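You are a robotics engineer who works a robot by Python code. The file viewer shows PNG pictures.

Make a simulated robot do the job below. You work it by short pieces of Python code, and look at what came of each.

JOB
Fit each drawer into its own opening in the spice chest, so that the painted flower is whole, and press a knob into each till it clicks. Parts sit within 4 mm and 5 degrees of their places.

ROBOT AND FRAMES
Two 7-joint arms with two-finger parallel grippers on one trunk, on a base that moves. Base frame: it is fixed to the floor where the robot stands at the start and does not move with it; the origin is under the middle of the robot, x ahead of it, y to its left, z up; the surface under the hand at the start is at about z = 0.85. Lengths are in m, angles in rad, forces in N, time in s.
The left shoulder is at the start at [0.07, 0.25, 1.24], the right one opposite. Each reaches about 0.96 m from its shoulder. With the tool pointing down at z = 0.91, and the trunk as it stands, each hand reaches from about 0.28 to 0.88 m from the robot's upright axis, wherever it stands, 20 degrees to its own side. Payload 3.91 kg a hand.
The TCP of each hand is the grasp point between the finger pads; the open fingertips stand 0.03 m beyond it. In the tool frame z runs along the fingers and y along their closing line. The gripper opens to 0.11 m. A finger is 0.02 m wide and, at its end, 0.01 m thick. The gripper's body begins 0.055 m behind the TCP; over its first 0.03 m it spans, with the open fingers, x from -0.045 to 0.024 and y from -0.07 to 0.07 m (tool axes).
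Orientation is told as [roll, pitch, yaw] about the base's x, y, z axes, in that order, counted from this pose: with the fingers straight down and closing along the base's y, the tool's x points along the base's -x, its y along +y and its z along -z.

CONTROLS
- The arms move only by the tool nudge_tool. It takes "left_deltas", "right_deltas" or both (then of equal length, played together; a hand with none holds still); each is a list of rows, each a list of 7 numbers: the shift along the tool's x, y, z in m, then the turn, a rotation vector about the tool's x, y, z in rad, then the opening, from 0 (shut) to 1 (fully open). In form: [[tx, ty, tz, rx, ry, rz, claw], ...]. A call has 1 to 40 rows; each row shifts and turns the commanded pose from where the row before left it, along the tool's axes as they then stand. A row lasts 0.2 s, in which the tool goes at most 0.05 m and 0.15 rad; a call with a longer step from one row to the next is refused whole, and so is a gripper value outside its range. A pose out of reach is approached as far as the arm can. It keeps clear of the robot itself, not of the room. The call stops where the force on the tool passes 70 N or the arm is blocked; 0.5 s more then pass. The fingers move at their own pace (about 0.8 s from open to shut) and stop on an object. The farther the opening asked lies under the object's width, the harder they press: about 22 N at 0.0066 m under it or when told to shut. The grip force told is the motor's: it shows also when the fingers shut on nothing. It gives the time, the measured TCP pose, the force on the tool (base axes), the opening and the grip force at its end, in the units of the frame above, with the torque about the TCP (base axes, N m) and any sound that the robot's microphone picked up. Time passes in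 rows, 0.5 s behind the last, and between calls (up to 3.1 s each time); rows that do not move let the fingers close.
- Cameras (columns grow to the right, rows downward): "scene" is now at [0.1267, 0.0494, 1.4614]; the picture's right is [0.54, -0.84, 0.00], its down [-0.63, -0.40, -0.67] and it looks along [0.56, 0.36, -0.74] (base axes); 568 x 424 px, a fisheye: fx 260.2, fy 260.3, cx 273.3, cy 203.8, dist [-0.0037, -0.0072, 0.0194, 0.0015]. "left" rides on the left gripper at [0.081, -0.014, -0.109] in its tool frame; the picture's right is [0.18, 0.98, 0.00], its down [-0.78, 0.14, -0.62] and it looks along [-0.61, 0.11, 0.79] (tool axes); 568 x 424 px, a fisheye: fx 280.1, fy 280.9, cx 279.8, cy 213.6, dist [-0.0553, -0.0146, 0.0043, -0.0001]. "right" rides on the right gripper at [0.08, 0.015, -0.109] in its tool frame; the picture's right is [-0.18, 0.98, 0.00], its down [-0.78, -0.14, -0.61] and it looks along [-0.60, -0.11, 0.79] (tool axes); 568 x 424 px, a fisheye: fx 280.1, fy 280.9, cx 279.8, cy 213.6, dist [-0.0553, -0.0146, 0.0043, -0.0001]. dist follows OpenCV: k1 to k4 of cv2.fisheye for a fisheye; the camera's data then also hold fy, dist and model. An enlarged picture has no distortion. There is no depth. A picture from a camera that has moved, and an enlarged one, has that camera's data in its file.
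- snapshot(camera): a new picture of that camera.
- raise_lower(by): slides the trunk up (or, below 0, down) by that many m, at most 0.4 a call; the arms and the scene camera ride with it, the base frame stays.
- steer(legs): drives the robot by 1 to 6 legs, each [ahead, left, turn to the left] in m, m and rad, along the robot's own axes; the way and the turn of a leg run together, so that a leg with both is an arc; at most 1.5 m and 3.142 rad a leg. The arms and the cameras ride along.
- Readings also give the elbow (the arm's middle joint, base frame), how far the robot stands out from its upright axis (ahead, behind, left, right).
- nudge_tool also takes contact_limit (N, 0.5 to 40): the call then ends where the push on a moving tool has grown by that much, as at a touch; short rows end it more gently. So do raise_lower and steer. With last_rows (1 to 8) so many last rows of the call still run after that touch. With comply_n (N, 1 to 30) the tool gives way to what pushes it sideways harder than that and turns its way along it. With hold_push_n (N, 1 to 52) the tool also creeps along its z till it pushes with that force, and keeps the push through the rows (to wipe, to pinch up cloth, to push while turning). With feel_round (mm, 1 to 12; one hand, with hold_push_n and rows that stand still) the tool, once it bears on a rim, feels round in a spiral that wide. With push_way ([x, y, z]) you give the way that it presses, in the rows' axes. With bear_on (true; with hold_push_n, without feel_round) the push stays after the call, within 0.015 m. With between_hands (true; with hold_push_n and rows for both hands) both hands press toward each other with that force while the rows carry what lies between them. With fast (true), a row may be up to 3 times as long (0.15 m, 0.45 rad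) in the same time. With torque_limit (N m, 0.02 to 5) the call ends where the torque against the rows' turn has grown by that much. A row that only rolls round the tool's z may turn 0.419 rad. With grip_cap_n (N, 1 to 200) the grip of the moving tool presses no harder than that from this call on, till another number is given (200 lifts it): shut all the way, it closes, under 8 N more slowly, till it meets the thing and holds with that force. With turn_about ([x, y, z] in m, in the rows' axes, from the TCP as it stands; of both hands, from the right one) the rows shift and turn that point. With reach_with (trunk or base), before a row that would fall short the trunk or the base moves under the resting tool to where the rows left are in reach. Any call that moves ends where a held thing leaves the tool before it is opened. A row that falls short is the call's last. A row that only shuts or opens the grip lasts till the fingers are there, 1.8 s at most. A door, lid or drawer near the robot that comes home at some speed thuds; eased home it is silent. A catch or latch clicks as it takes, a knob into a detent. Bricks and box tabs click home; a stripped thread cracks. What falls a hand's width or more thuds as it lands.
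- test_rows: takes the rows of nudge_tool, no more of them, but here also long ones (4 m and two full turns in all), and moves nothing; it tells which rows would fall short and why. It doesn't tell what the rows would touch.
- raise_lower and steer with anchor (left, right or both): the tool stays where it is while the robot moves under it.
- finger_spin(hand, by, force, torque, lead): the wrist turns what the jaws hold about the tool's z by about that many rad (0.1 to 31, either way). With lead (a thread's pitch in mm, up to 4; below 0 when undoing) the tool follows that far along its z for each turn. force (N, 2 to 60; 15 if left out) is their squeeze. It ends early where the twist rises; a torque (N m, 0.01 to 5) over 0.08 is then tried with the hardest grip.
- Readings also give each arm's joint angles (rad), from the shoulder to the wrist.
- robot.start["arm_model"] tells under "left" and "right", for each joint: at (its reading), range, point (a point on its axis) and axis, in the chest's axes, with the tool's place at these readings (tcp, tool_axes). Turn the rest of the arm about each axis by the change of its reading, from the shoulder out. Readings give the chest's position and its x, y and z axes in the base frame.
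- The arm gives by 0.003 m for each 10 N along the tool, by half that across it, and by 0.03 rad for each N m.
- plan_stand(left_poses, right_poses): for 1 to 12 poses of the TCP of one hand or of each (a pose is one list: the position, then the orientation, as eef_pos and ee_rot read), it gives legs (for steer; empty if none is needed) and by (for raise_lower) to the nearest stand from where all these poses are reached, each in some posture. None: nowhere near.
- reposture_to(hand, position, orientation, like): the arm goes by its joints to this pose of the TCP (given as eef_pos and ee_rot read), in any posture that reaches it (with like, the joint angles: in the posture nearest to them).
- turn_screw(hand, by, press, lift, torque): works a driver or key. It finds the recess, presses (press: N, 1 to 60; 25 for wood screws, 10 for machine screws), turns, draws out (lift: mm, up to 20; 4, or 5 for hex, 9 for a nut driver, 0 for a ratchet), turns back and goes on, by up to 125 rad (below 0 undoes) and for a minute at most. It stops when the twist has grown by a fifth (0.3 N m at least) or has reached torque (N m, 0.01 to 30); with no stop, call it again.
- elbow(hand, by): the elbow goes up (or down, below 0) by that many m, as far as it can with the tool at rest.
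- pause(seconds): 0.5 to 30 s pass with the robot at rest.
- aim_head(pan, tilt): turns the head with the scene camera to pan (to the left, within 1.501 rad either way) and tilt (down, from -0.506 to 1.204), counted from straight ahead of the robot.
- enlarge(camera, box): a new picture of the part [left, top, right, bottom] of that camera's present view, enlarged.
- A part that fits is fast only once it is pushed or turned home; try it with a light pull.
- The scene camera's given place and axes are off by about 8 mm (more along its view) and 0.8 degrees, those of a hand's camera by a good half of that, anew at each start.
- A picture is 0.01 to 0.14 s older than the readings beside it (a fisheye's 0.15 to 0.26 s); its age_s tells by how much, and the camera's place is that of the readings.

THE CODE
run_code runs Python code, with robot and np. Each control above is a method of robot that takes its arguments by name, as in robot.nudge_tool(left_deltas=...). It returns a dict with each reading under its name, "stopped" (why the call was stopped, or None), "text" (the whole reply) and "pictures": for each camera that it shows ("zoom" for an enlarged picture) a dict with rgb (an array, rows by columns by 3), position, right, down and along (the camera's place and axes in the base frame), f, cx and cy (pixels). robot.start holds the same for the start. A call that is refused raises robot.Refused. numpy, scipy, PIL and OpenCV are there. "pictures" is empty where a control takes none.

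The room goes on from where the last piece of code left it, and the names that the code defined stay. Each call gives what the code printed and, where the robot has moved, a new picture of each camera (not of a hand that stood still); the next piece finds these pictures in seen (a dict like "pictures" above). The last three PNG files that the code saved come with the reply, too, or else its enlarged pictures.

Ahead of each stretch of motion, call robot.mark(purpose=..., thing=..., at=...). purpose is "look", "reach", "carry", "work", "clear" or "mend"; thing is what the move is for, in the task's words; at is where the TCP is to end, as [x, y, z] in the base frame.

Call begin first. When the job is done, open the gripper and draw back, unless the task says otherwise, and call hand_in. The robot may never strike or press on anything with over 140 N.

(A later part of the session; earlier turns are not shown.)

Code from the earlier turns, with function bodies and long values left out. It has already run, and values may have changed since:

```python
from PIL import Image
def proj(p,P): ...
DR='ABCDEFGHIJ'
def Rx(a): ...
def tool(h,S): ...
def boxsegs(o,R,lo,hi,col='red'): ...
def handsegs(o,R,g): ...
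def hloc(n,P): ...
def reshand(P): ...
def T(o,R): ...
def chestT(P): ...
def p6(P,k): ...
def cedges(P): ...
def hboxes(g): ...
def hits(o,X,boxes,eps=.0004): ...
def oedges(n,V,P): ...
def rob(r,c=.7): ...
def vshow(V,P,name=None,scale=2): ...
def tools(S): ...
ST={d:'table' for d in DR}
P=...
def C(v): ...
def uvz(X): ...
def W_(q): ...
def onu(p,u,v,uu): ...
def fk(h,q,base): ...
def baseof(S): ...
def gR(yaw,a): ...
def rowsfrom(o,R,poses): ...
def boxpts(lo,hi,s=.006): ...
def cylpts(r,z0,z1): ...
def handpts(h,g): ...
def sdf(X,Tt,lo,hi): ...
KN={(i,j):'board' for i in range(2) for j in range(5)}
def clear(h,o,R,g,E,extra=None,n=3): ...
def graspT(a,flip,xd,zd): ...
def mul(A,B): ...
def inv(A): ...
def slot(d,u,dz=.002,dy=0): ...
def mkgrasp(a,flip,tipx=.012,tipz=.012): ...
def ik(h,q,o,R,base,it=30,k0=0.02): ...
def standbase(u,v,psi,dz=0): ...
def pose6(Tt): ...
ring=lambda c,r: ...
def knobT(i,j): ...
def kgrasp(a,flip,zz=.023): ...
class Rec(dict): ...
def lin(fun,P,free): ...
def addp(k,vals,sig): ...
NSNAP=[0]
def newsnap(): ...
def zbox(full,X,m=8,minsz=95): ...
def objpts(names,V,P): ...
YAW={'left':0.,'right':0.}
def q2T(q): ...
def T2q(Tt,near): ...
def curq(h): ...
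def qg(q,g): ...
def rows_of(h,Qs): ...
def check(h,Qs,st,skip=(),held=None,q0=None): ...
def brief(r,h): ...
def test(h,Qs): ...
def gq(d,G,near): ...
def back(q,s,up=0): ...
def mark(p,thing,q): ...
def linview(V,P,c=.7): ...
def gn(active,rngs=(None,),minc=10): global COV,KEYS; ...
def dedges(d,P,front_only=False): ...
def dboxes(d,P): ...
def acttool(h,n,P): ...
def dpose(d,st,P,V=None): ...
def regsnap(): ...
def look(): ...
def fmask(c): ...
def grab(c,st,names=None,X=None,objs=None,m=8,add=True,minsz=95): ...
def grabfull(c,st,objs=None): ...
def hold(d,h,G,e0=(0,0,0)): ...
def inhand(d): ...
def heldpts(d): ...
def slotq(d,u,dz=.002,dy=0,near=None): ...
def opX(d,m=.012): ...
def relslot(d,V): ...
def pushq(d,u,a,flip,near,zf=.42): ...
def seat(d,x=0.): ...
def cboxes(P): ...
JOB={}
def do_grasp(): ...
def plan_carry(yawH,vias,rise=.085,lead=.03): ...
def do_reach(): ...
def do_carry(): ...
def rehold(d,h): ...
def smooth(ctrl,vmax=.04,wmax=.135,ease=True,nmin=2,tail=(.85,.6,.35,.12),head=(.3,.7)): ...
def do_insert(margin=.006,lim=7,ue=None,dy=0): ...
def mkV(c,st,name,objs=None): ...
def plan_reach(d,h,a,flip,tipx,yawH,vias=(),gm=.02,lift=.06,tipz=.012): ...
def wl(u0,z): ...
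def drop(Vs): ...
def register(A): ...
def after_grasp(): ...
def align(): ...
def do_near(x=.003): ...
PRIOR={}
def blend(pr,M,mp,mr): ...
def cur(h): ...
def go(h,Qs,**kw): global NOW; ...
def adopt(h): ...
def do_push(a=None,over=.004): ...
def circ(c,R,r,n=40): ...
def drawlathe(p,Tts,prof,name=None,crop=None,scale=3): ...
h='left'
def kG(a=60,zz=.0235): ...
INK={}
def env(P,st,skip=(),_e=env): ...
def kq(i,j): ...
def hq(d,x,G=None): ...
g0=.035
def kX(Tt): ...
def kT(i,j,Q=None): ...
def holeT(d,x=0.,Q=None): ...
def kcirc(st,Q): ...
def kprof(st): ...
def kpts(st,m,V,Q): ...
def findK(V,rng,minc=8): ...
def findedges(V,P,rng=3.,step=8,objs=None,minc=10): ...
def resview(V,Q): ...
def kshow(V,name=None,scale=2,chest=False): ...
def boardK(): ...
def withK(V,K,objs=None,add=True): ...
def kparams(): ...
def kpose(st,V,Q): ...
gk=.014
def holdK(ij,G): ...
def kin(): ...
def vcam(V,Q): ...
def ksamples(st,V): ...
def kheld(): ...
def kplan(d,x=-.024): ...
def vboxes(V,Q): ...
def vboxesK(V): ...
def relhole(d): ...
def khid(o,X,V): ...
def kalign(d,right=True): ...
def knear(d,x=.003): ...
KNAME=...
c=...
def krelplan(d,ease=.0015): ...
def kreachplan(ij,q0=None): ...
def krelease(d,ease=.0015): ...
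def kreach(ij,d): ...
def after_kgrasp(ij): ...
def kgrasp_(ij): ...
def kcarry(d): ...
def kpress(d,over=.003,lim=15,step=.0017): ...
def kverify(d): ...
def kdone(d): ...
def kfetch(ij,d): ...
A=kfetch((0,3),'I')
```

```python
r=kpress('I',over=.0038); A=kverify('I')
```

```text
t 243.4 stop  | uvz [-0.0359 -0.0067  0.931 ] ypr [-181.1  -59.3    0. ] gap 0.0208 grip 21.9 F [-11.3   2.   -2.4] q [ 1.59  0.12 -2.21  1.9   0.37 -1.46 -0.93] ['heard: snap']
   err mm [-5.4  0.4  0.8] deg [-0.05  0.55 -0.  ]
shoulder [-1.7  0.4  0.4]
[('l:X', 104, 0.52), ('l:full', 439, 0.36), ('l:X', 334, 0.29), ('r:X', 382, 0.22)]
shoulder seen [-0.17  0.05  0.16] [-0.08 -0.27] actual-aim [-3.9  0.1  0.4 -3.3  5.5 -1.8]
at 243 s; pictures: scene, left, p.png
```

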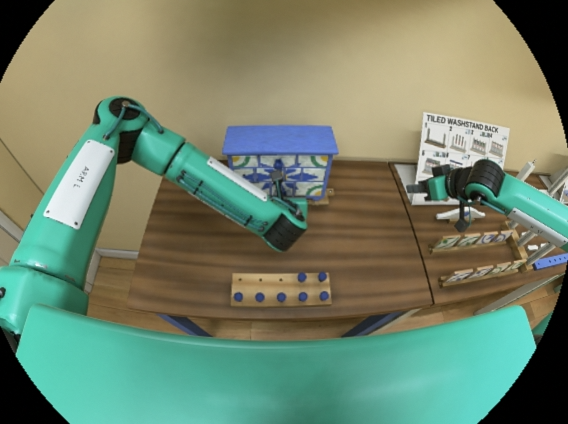

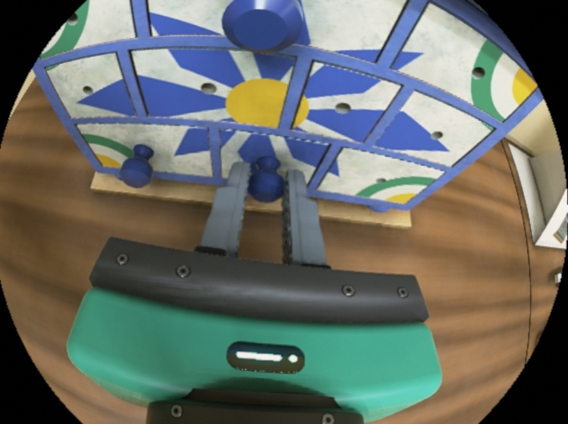

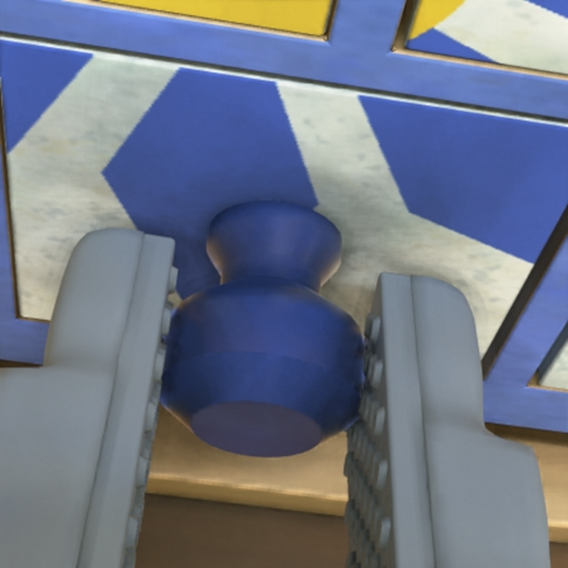

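```python
def kdone(d):
    assert JOB['snap']; INK[d]=1; KN[JOB['ij']]='in'; krelease(d,.0027)
kdone('I'); A=kfetch((0,0),'H')
```

```text
t 245.4 stop  | uvz [-0.0704 -0.0072  0.9357] ypr [-181.4  -59.8   -0.2] gap 0.0345 grip 0.0 F [-0.6  0.1  0. ] q [ 1.58  0.11 -2.2   1.99  0.36 -1.57 -0.9 ] []
   err mm [ 3.5 -0.1 -0.6] deg [-0.28 -0.05 -0.17]
[(16.6, 'fing', 'k00', 14), (27.9, 'fing', 'nI', 0), (81.3, 'fing', 'table', 2)]
t 248.9 stop  | uvz [-0.2349 -0.0995  0.9321] ypr [-179.8   29.7   -0.2] gap 0.0345 grip 0.0 F [0.8 0.2 0.7] q [ 1.32  0.07 -1.67  1.64  1.83 -1.47 -1.58] []
   err mm [-0.6  0.5  0.3] deg [ 0.19 -0.32 -0.17]
[('l:X', 194, 0.49), ('l:full', 280, 0.27), ('s:X', 276, 0.22)]
actual-reading [ 1.6 -0.7 -0.2 -1.   0.1  0.2]  actual-aim [ 0.9 -0.2  0.1  2.3 -5.5 -2.8]
t 251.2 stop  | uvz [-0.2347 -0.1     0.9006] ypr [-179.8   30.     0.1] gap 0.0209 grip 22.1 F [ 0.1 -0.8  0.4] q [ 1.27  0.06 -1.7   1.61  1.79 -1.45 -1.62] []
   err mm [-0.4 -0.1  0.9] deg [0.19 0.02 0.06]
[('l:X', 115, 1.09), ('l:full', 245, 0.3), ('s:X', 261, 0.23)]
actual-reading [ 0.9  0.1 -1.  -1.4  0.6  0.1]  actual-aim [ 0.5  0.1 -0.2  1.9  1.   1.1]
in hand [ -0.9   0.   -0.6  -0.  -12.4   2.6]
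18 [(4.6, 'held', 'chest', 15), (10.5, 'held', 'board', 0), (24.9, 'fing', 'k01', 1), (38.7, 'held', 'k01', 2)]
t 255.3 stop  | uvz [-0.052  -0.0806  0.9316] ypr [-179.8  -59.2    0.5] gap 0.0209 grip 21.4 F [-0.4  0.6 -0.2] q [ 1.59 -0.08 -2.17  1.78  0.49 -1.51 -0.9 ] []
   err mm [-0.5  2.   0.7] deg [0.34 0.1  0.46]
[('l:X', 147, 0.64), ('l:full', 335, 0.33), ('l:X', 335, 0.23), ('r:X', 381, 0.24)]
actual-reading [ 1.1 -0.9 -0.4  1.9 -0.5  2. ]  actual-aim [ 0.6  1.1  0.3  7.7  1.3 10. ]
in hand [ -1.1   0.1  -0.4   0.  -11.6   4.6]
tip [-8.95  1.12  0.5 ] dir yaw,pitch [ 0.07 -0.12] drawer cx,cy 0.37 -0.61
at 255 s; pictures: scene, left, a0.png
```

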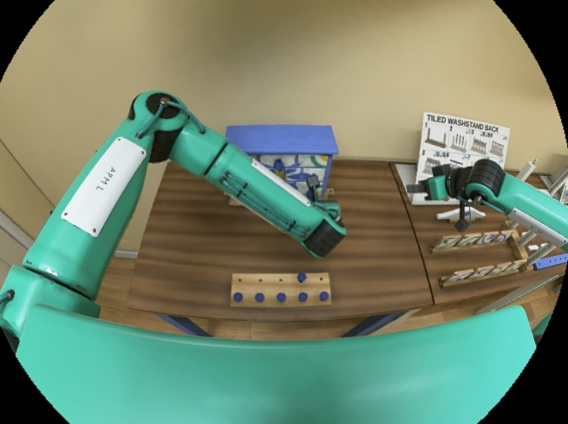

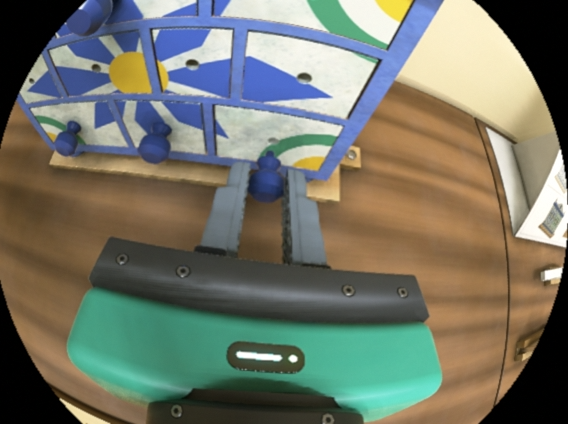

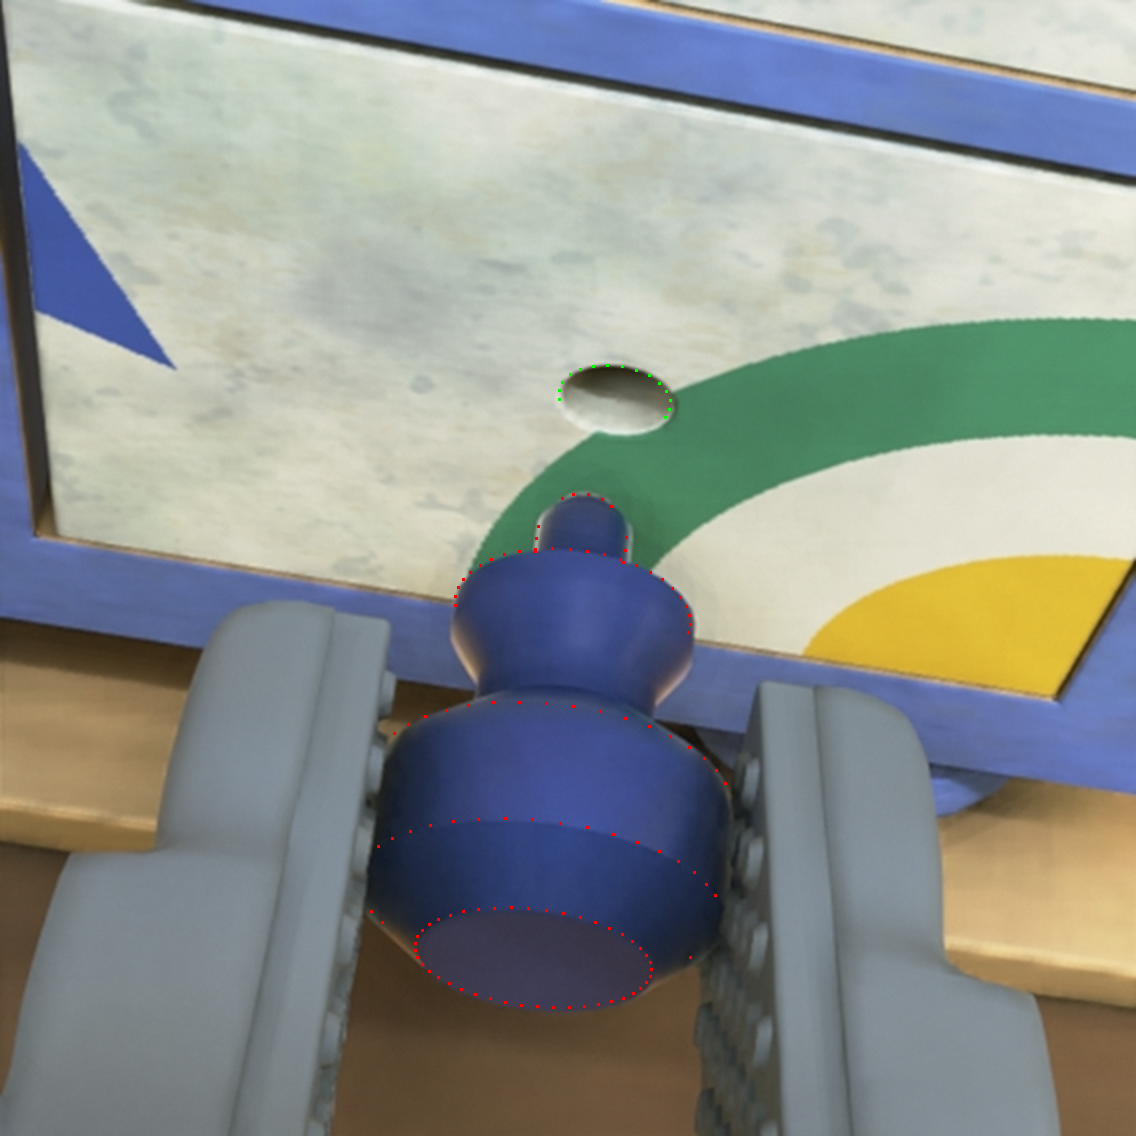

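```python
r=kpress('H',over=.0036); A=kverify('H')
```

```text
t 257.9 stop  | uvz [-0.0343 -0.0833  0.9301] ypr [-179.9  -59.2    0.2] gap 0.0209 grip 22.1 F [-6.7  4.   0. ] q [ 1.59 -0.07 -2.17  1.74  0.49 -1.47 -0.92] ['heard: snap']
   err mm [-3.5 -0.7 -0.5] deg [0.33 0.15 0.23]
shoulder [ 0.1 -0.6 -0.6]
[('l:X', 104, 0.42), ('l:full', 340, 0.3), ('l:X', 319, 0.17), ('r:X', 317, 0.19)]
shoulder seen [ 0.12 -0.13 -0.12] [ 0.07 -0.19] actual-aim [-3.4 -0.1  0.   8.7  3.2  8.7]
at 258 s; pictures: scene, left, p.png
```

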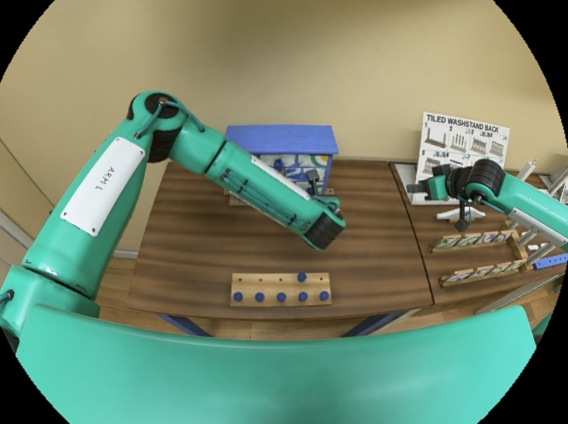

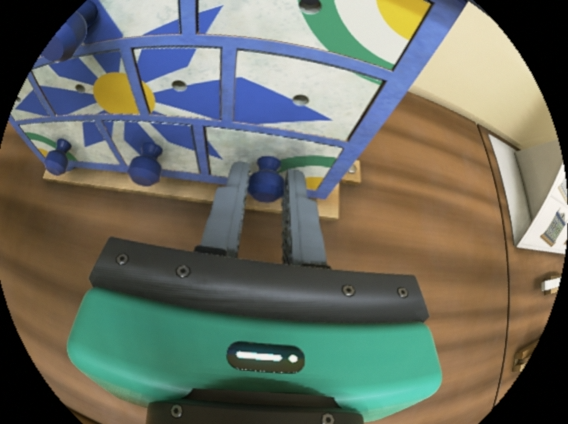

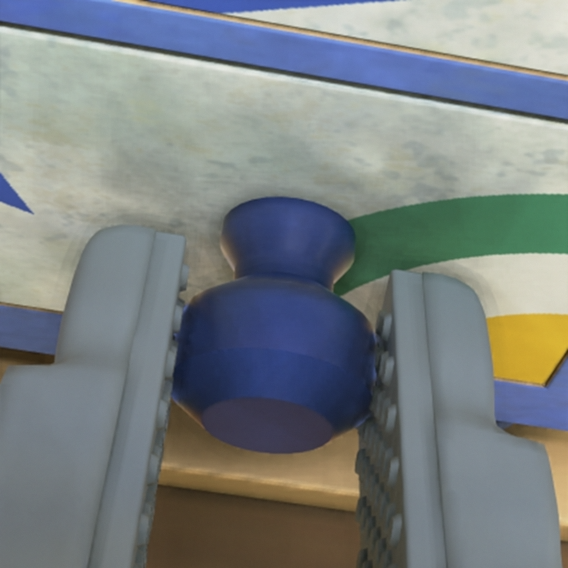

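```python
kdone('H'); A=kfetch((0,1),'E')
```

```text
t 259.9 stop  | uvz [-0.0752 -0.0837  0.9383] ypr [-179.9  -59.3    0.1] gap 0.0349 grip 0.1 F [-0.9  0.7  0.1] q [ 1.58 -0.09 -2.16  1.83  0.5  -1.58 -0.89] []
   err mm [-1.2 -1.   1.7] deg [0.28 0.01 0.02]
[(16.6, 'fing', 'k01', 14), (29.7, 'fing', 'nH', 0), (81.4, 'fing', 'table', 2)]
t 263.4 stop  | uvz [-0.2361 -0.0507  0.9306] ypr [-180.2   29.7   -0.2] gap 0.0349 grip 0.1 F [ 0.3 -0.1 -0.2] q [ 1.34  0.18 -1.7   1.75  1.83 -1.45 -1.6 ] []
   err mm [-1.8 -0.8 -1.3] deg [-0.16 -0.26 -0.23]
[('l:X', 202, 0.55), ('l:full', 218, 0.27), ('s:X', 282, 0.25)]
actual-reading [ 1.9  0.4  0.9 -0.7 -1.1  1. ]  actual-aim [ 0.1 -0.5 -0.4 -3.6 -5.7 -3. ]
t 265.7 stop  | uvz [-0.2352 -0.0505  0.9007] ypr [-180.    30.3    0.2] gap 0.0208 grip 21.5 F [0.1 0.4 1. ] q [ 1.29  0.18 -1.74  1.71  1.8  -1.41 -1.64] []
   err mm [-1.  -0.6  0.9] deg [0.01 0.25 0.17]
[('l:X', 121, 1.01), ('l:full', 179, 0.28), ('s:X', 264, 0.22)]
actual-reading [ 2.2  0.3 -0.9  0.3  0.2  0.6]  actual-aim [ 1.2 -0.2 -0.   0.4  4.6  3.6]
in hand [-0.2  0.1 -1.2  0.  -8.2  3.6]
19 [(4.7, 'held', 'chest', 16), (10.0, 'held', 'board', 0), (42.4, 'cam', 'nD', 2), (45.3, 'held', 'nI', 13)]
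t 270.0 stop  | uvz [-0.0542 -0.035   0.9893] ypr [-180.3  -59.4   -0.1] gap 0.0208 grip 21.9 F [-0.1  0.2 -0.2] q [ 1.68  0.08 -2.11  1.96  0.5  -1.55 -0.96] []
   err mm [-1.9 -0.7  0.3] deg [-0.13  0.17 -0.06]
[('l:X', 203, 0.45), ('l:full', 380, 0.35), ('l:X', 337, 0.24), ('r:X', 307, 0.26)]
actual-reading [ 2.2  0.3  0.6  0.1 -0.7  0.9]  actual-aim [ 0.3 -0.4  0.9 -2.1  2.3 -0.1]
in hand [-0.3  0.  -1.1 -0.  -8.4  3. ]
tip [-9.2  -0.53  0.87] dir yaw,pitch [-0.15 -0.12] drawer cx,cy 0.36 -0.2
at 270 s; pictures: scene, left, a0.png
```

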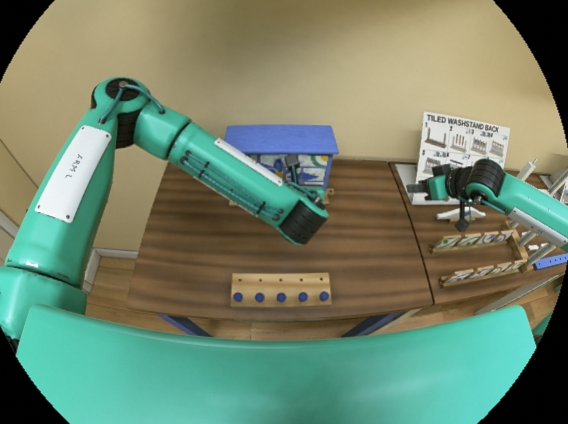

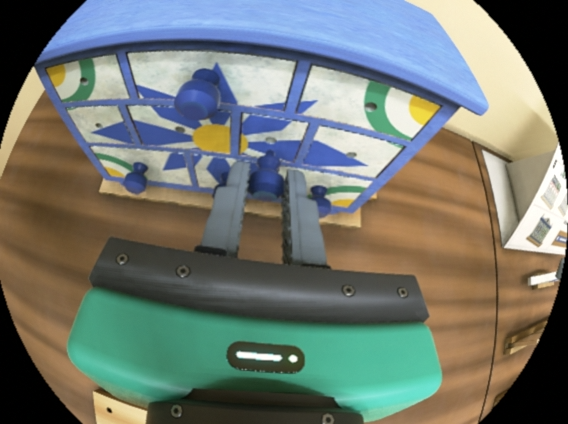

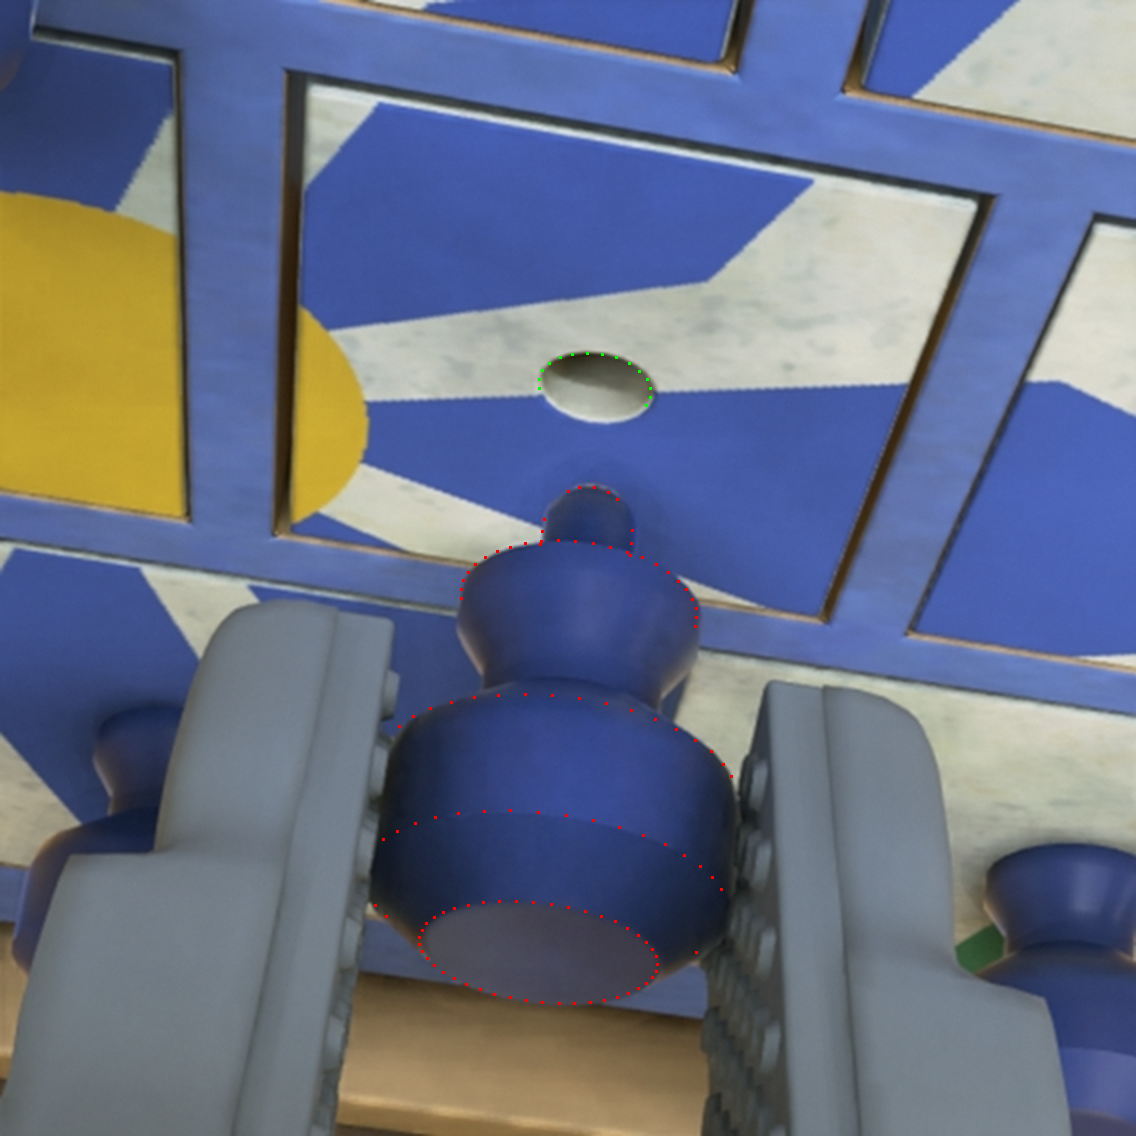

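```python
for d in 'EBGAFJ': print(d,check(h,[qg(hq(d,.001),g0)],ST,['chest'],q0=qg(hq(d,-.01),g0)))
c=check(h,[qg(hq('E',.001,inv(kin())),g0)],ST,['chest']); assert c[0][0]>8
r=kpress('E',over=.0036); A=kverify('E')
```

```text
E [(4.0, 'fing', 'E', 0)]
B [(4.0, 'fing', 'B', 0)]
G [(4.0, 'fing', 'G', 0)]
A [(4.0, 'fing', 'A', 0)]
F [(4.0, 'fing', 'F', 0)]
J [(4.0, 'fing', 'J', 0)]
Traceback (most recent call last):
  File "code110", line 2, in <module>
    c=check(h,[qg(hq('E',.001,inv(kin())),g0)],ST,['chest']); assert c[0][0]>8
                                                                     ^^^^^^^^^
AssertionError
at 270 s; pictures: none, as the robot has not moved
```

```python
for d in 'EBGAFJ': print(d,check(h,[qg(hq(d,.001),g0)],ST,['chest']+list(DR),q0=qg(hq(d,-.01),g0)))
c=check(h,[qg(hq('E',.001,inv(kin())),g0)],ST,['chest']+list(DR)); assert c[0][0]>8
r=kpress('E',over=.0036); A=kverify('E')
```

```text
E [(18.6, 'fing', 'nD', 0)]
B [(18.6, 'fing', 'nD', 0)]
G [(34.2, 'fing', 'nH', 0)]
A [(34.2, 'fing', 'nC', 0)]
F [(16.9, 'fing', 'top', 0)]
J [(16.9, 'fing', 'top', 0)]
t 272.6 stop  | uvz [-0.0363 -0.0347  0.9886] ypr [-180.4  -59.4   -0.2] gap 0.0208 grip 21.4 F [-6.5  0.3 -1.7] q [ 1.68  0.09 -2.11  1.92  0.5  -1.51 -0.99] ['heard: snap']
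   err mm [-4.7 -0.4 -0.3] deg [-0.27  0.16 -0.17]
shoulder [-1.1 -0.4 -0.4]
[('l:X', 158, 0.52), ('l:full', 358, 0.31), ('l:X', 282, 0.32), ('r:X', 304, 0.25)]
shoulder seen [-0.13 -0.03  0.38] [-0.08 -0.15] actual-aim [-3.7  0.   0.5 -4.   3.4 -2.4]
at 273 s; pictures: scene, left, p.png
```

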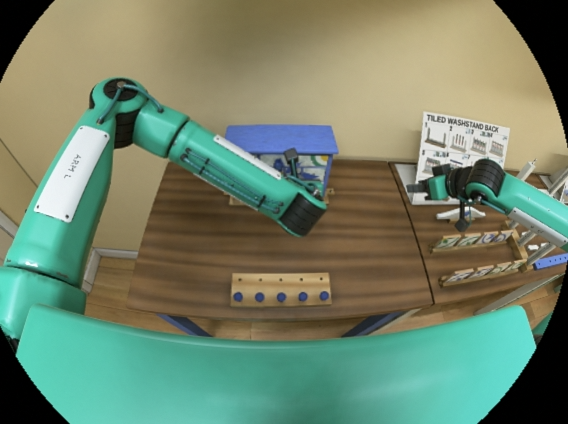

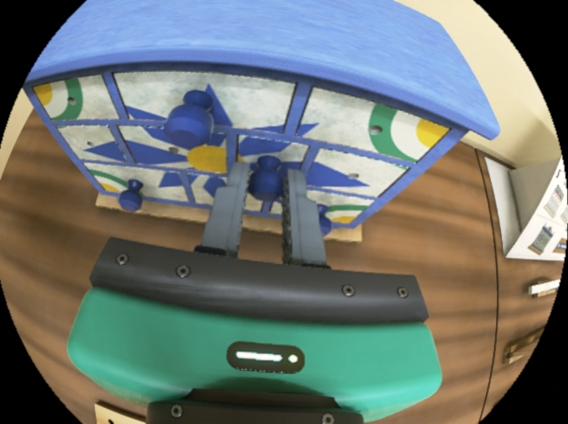

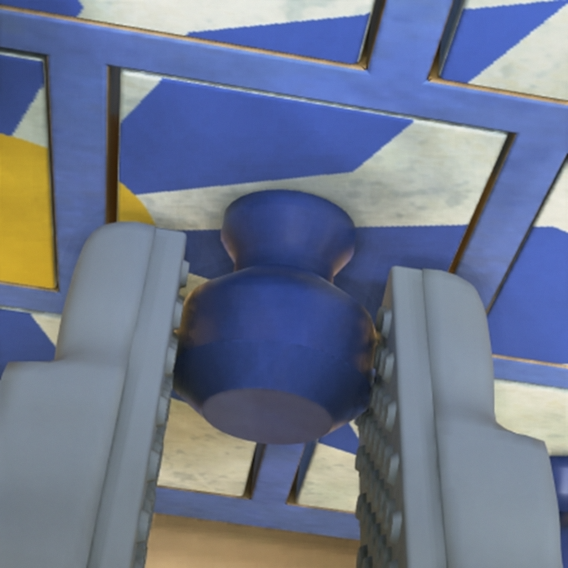

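```python
def kpretest(d,ij):
    R1=krelplan(d,.0027); Qs=kreachplan(ij,R1[-1]); t=test(h,R1+Qs+[qg(kq(*ij),g0)]); assert t.startswith('every row is in reach'),t
kpretest('E',(1,0)); kdone('E'); A=kfetch((1,0),'G')
```

```text
t 274.7 stop  | uvz [-0.0761 -0.0333  0.9965] ypr [-180.4  -59.6   -0.3] gap 0.0347 grip 0.0 F [-0.4  0.6 -0.5] q [ 1.68  0.06 -2.1   2.02  0.51 -1.61 -0.93] []
   err mm [-1.2  1.1  1.6] deg [-0.17 -0.15 -0.26]
[(16.7, 'fing', 'k10', 14), (30.7, 'fing', 'nE', 0), (95.7, 'fing', 'board', 6), (106.6, 'fing', 'table', 5)]
t 278.2 stop  | uvz [-0.2853 -0.0995  0.9312] ypr [-180.2   29.7    0. ] gap 0.0347 grip 0.0 F [ 0.2  0.2 -0.5] q [ 1.25  0.07 -1.66  1.76  1.75 -1.46 -1.46] []
   err mm [-0.9  0.5 -0.6] deg [-0.16 -0.26  0.  ]
[('l:X', 129, 0.39), ('l:full', 209, 0.33), ('s:X', 150, 0.23)]
actual-reading [ 0.2  0.5 -0.2 -0.1  0.8  0.4]  actual-aim [-0.7  1.  -0.8 -2.8 -3.8  0.4]
t 280.4 stop  | uvz [-0.2854 -0.101   0.9006] ypr [-179.6   30.    -0.2] gap 0.0205 grip 21.8 F [-0.1  0.1  1.5] q [ 1.22  0.06 -1.7   1.72  1.72 -1.43 -1.49] []
   err mm [-1.1 -1.   0.8] deg [ 0.36  0.02 -0.23]
[('l:X', 94, 0.53), ('l:full', 190, 0.31), ('s:X', 140, 0.2)]
actual-reading [ 0.8  0.4 -1.  -1.2 -1.8  0.8]  actual-aim [-0.2 -0.6 -0.2  5.1 -1.4 -3.2]
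in hand [-0.3 -0.2 -0.   0.  -0.  -1.5]
19 [(4.6, 'held', 'chest', 16), (10.0, 'held', 'board', 0), (32.4, 'fing', 'k11', 2), (40.5, 'held', 'k11', 2)]
t 284.7 stop  | uvz [-0.054  -0.0891  0.9885] ypr [-179.5  -60.     0.5] gap 0.0205 grip 21.2 F [ 0.2 -0.2  0. ] q [ 1.67 -0.06 -2.09  1.84  0.56 -1.55 -0.95] []
   err mm [-1.6  0.2  0.9] deg [0.45 0.01 0.52]
[('l:X', 191, 0.43), ('l:full', 319, 0.32), ('l:X', 271, 0.29), ('r:X', 263, 0.24)]
actual-reading [ 2.7 -0.7 -0.1 -0.6 -0.6  0.2]  actual-aim [ 1.  -0.5  0.8  7.2 -0.4  9.2]
in hand [-0.2 -0.  -0.2 -0.   0.9  4.1]
tip [-8.24 -0.36  0.68] dir yaw,pitch [ 0.28 -0.03] drawer cx,cy 0.39 0.6
at 285 s; pictures: scene, left, a0.png
```

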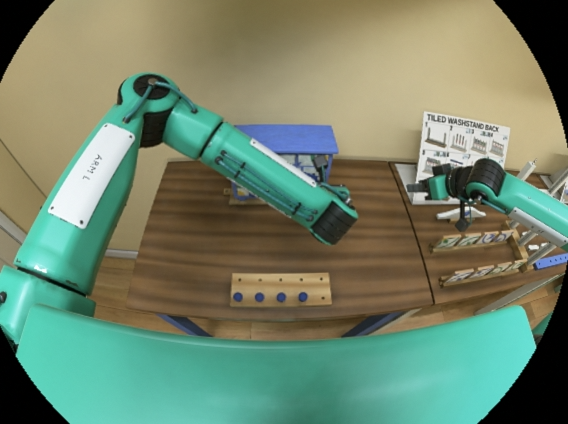

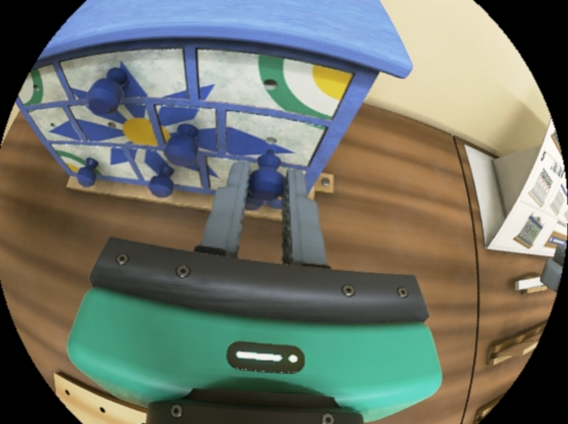

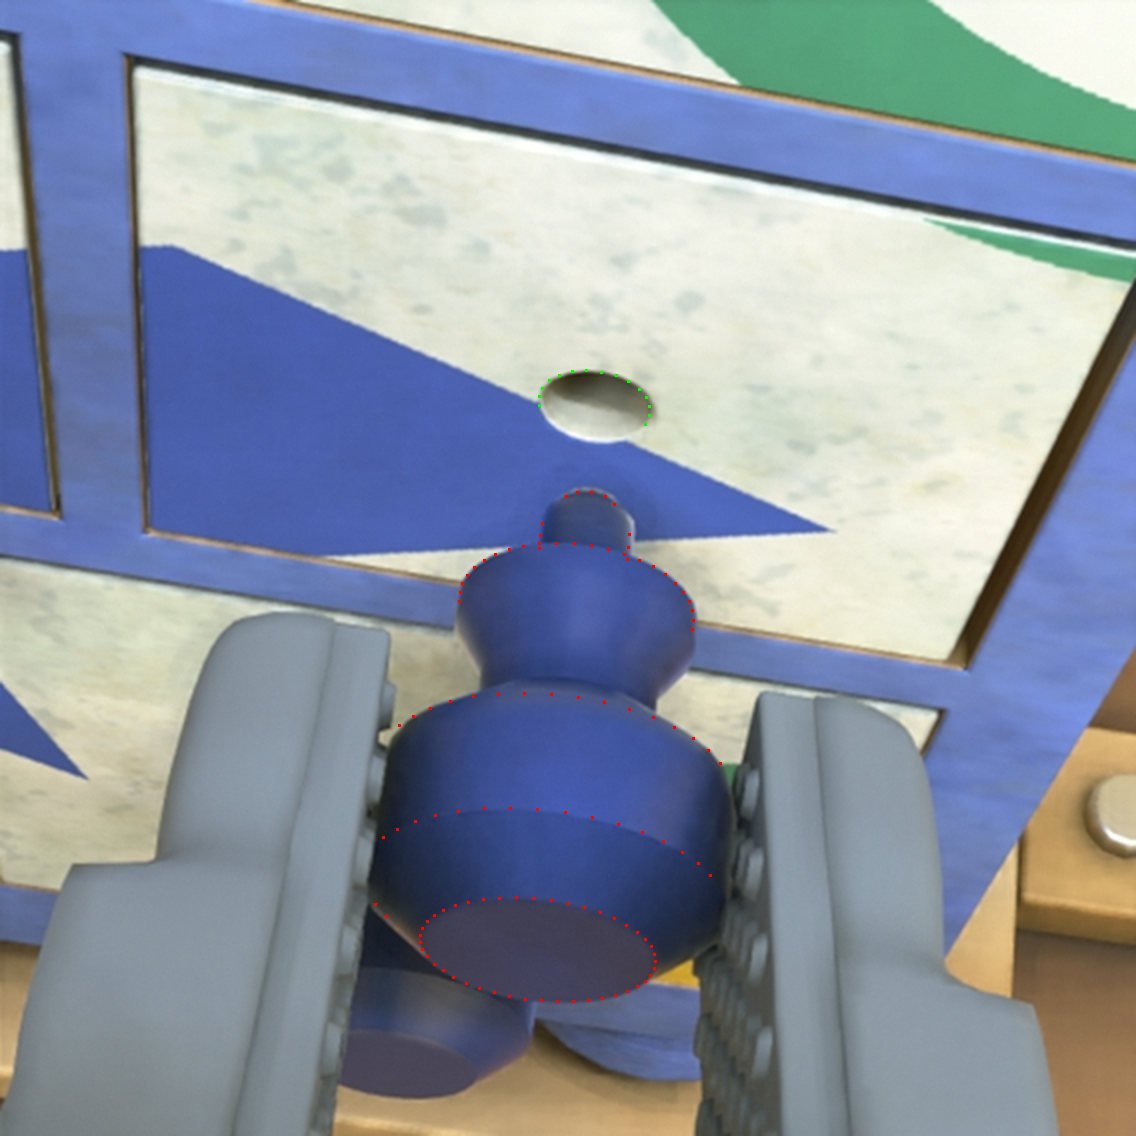

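```python
r=kpress('G',over=.0036); A=kverify('G')
```

```text
t 287.3 stop  | uvz [-0.0371 -0.0887  0.9873] ypr [-180.2  -59.8    0.2] gap 0.0205 grip 21.4 F [-8.4  0.7 -0.3] q [ 1.67 -0.05 -2.09  1.8   0.56 -1.5  -0.98] ['heard: snap']
   err mm [-5.3  0.6 -0.4] deg [0.08 0.29 0.23]
shoulder [-1.8  0.5 -0.6]
[('l:X', 122, 0.39), ('l:full', 284, 0.29), ('l:X', 240, 0.29), ('r:X', 223, 0.23)]
shoulder seen [-0.21 -0.13  0.09] [-0.09 -0.22] actual-aim [-3.8 -0.   0.2  3.9  4.   6.3]
at 287 s; pictures: scene, left, p.png
```

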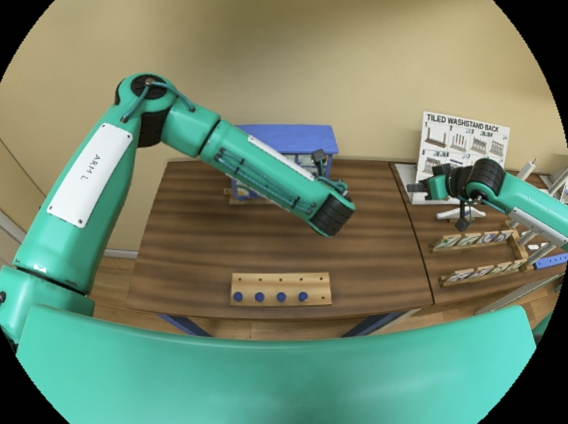

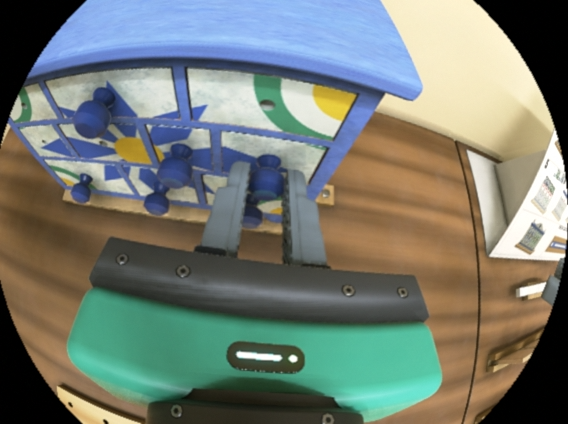

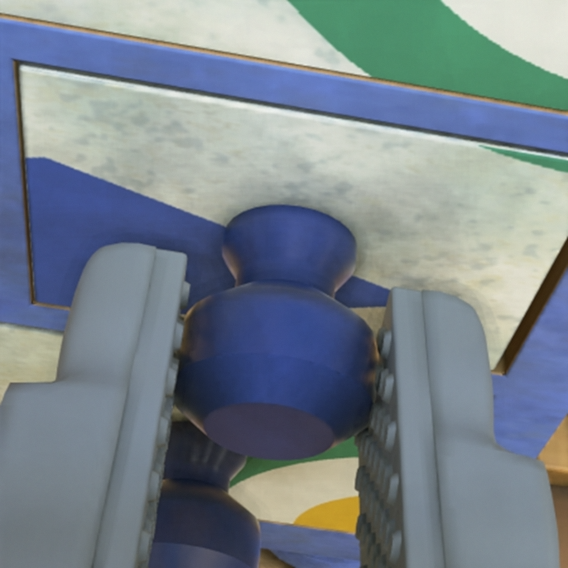

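```python
kpretest('G',(1,1)); kdone('G'); A=kfetch((1,1),'J')
```

```text
t 289.3 stop  | uvz [-0.076  -0.0891  0.994 ] ypr [-180.2  -59.9    0.1] gap 0.035 grip 0.1 F [0.4 0.  0.5] q [ 1.67 -0.06 -2.07  1.89  0.57 -1.61 -0.94] []
   err mm [-0.8  0.1  0.4] deg [0.01 0.13 0.08]
[(16.5, 'fing', 'k11', 14), (31.2, 'fing', 'nG', 0), (91.7, 'fing', 'nE', 2), (92.8, 'fing', 'board', 7)]
t 292.7 stop  | uvz [-0.2843 -0.0503  0.9304] ypr [-179.8   30.1   -0.2] gap 0.035 grip 0.0 F [-0.4  0.5 -0.3] q [ 1.28  0.19 -1.69  1.87  1.77 -1.43 -1.48] []
   err mm [ 0.1 -0.4 -1.4] deg [ 0.19  0.08 -0.17]
[('l:X', 129, 0.43), ('l:full', 173, 0.33), ('s:X', 157, 0.24)]
actual-reading [ 0.7  0.9  0.4 -1.  -0.8  0.7]  actual-aim [ 0.7  0.5 -0.9  2.3  0.6 -2.3]
t 295.1 stop  | uvz [-0.286  -0.0501  0.8998] ypr [-179.8   30.1   -0.3] gap 0.0207 grip 21.5 F [ 0.9 -0.2  1.1] q [ 1.24  0.18 -1.72  1.84  1.72 -1.41 -1.5 ] []
   err mm [-1.7 -0.2  0.1] deg [ 0.19  0.14 -0.29]
[('l:X', 93, 0.33), ('l:full', 159, 0.25), ('s:X', 137, 0.21)]
actual-reading [ 1.6  0.6 -0.8  1.1 -0.7 -0.4]  actual-aim [-0.1  0.4 -0.7  4.4  1.7 -5.4]
in hand [-0.7 -0.2  0.2  0.  -2.6 -6.7]
19 [(4.6, 'held', 'chest', 16), (9.9, 'held', 'board', 0), (24.0, 'fing', 'k12', 1), (29.8, 'held', 'nG', 14)]
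t 299.4 stop  | uvz [-0.0527 -0.0828  1.0383] ypr [-179.7  -59.9   -0.1] gap 0.0207 grip 21.3 F [0.6 0.2 1.2] q [ 1.74 -0.02 -2.02  1.9   0.63 -1.58 -1.  ] []
   err mm [-0.9 -0.7  2.2] deg [-0.08 -0.08 -0.06]
[('l:X', 122, 0.31), ('l:full', 237, 0.43), ('l:X', 193, 0.31), ('r:X', 346, 0.23)]
actual-reading [ 1.   0.2 -1.6 -0.9 -4.  -1.6]  actual-aim [ 0.1 -0.5  0.7 -2.2 -5.4 -2.6]
in hand [-0.8 -0.1  0.4 -0.  -5.1 -2.9]
tip [-9.31 -0.34  1.03] dir yaw,pitch [0.22 0.45] drawer cx,cy 0.4 0.05
at 299 s; pictures: scene, left, a0.png
```

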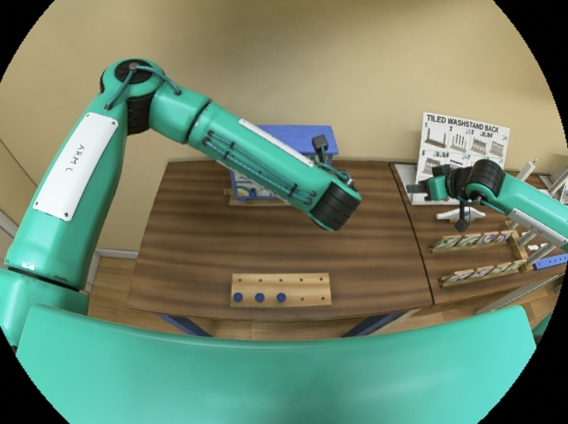

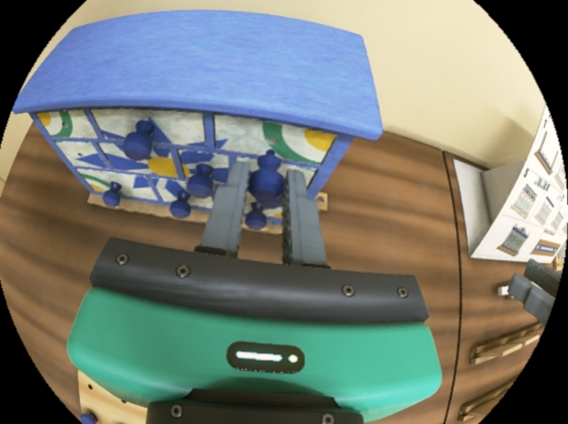

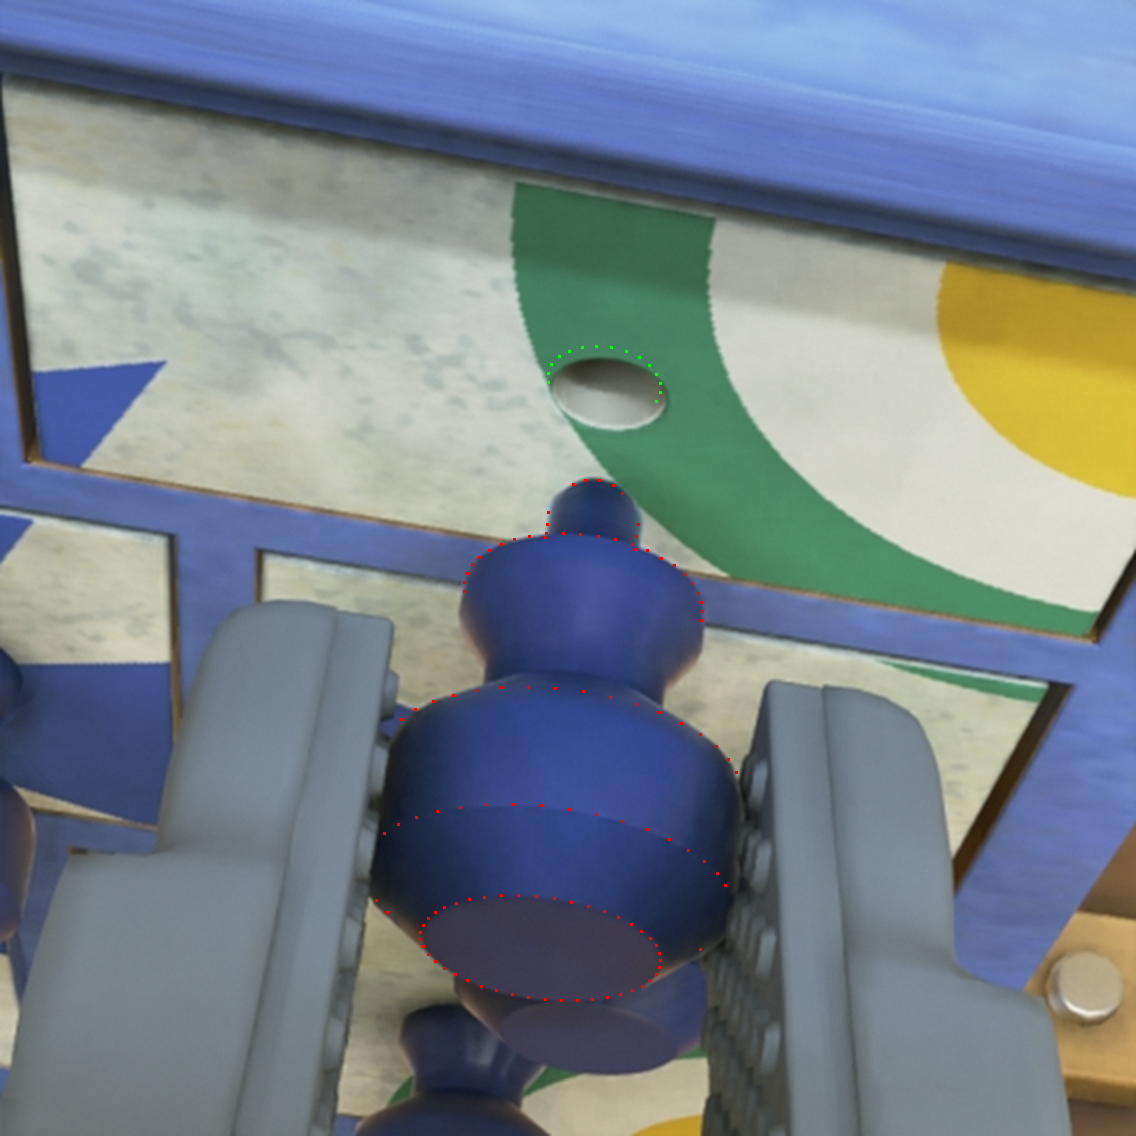

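```python
kshow(A[2],'/tmp/a2.png'); kshow(A[1],'/tmp/a1.png')
```

```text
at 299 s; pictures: a2.png, a1.png
```

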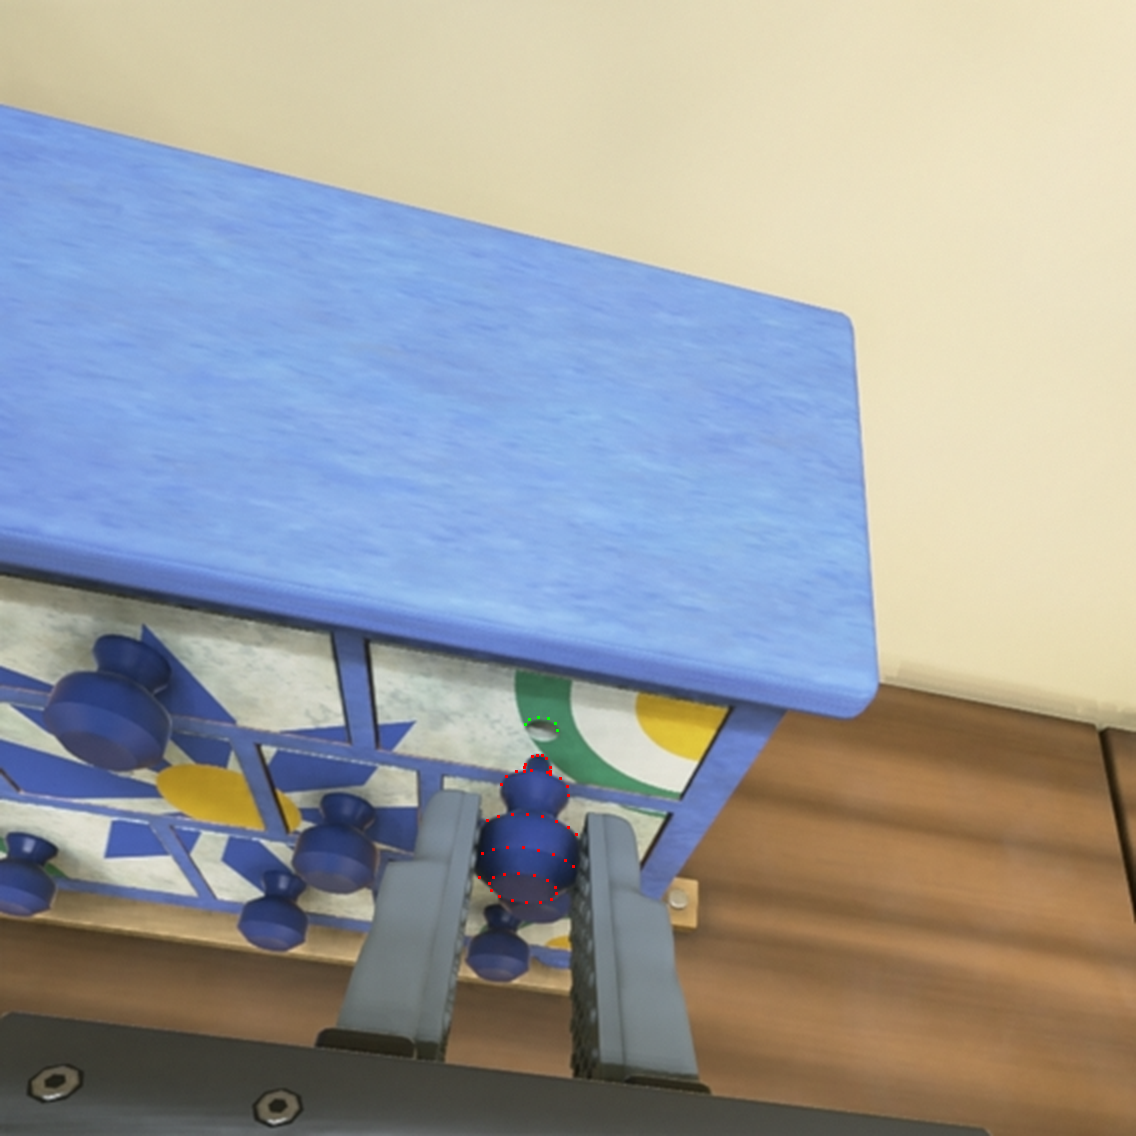

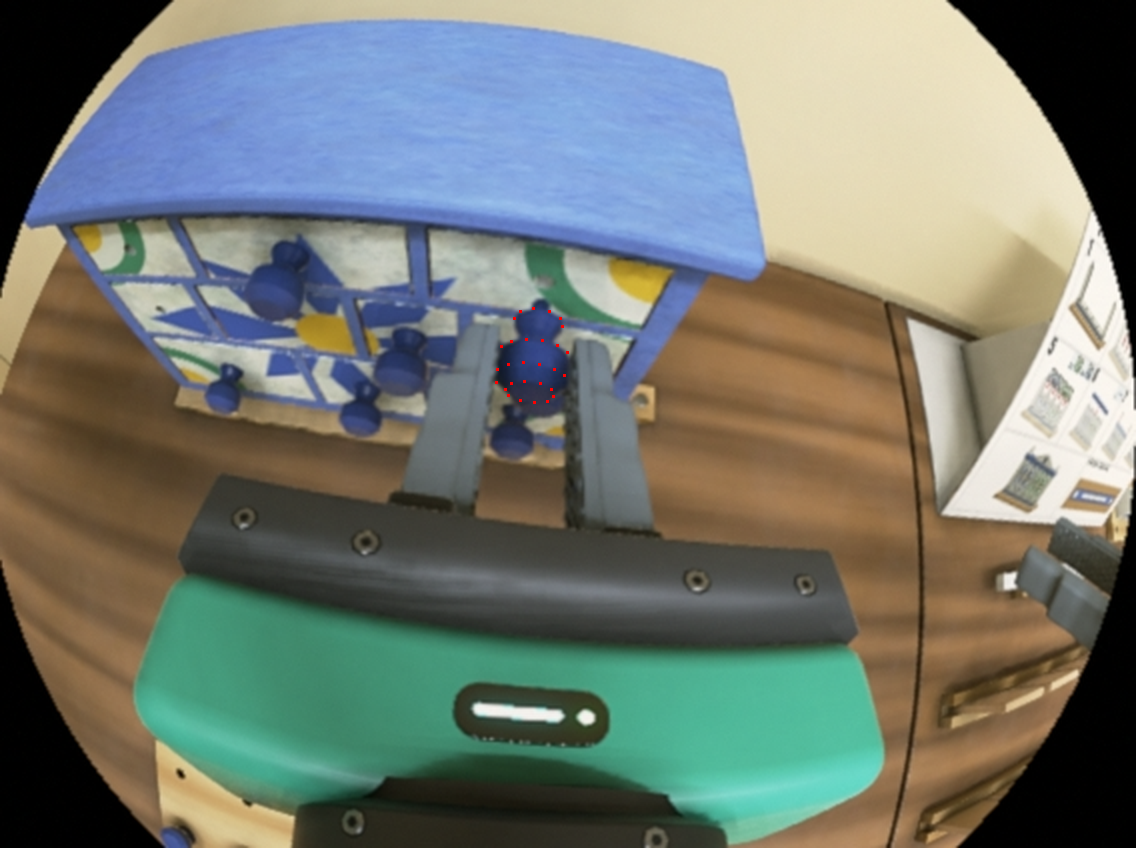

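```python
kshow(A[2],'/tmp/b2.png',chest=True)
tgt_=(np.array([609.,394.])+.5)/2-.5
def hc_(Q,V=A[0],t=tgt_):
    return list((proj(vcam(V,Q),holeT('J',0,Q)[0][None])[0]-t)/.15)
print(hc_(P))
```

```text
[np.float64(-15.138768053487865), np.float64(-36.67879050292565)]
at 299 s; pictures: b2.png
```

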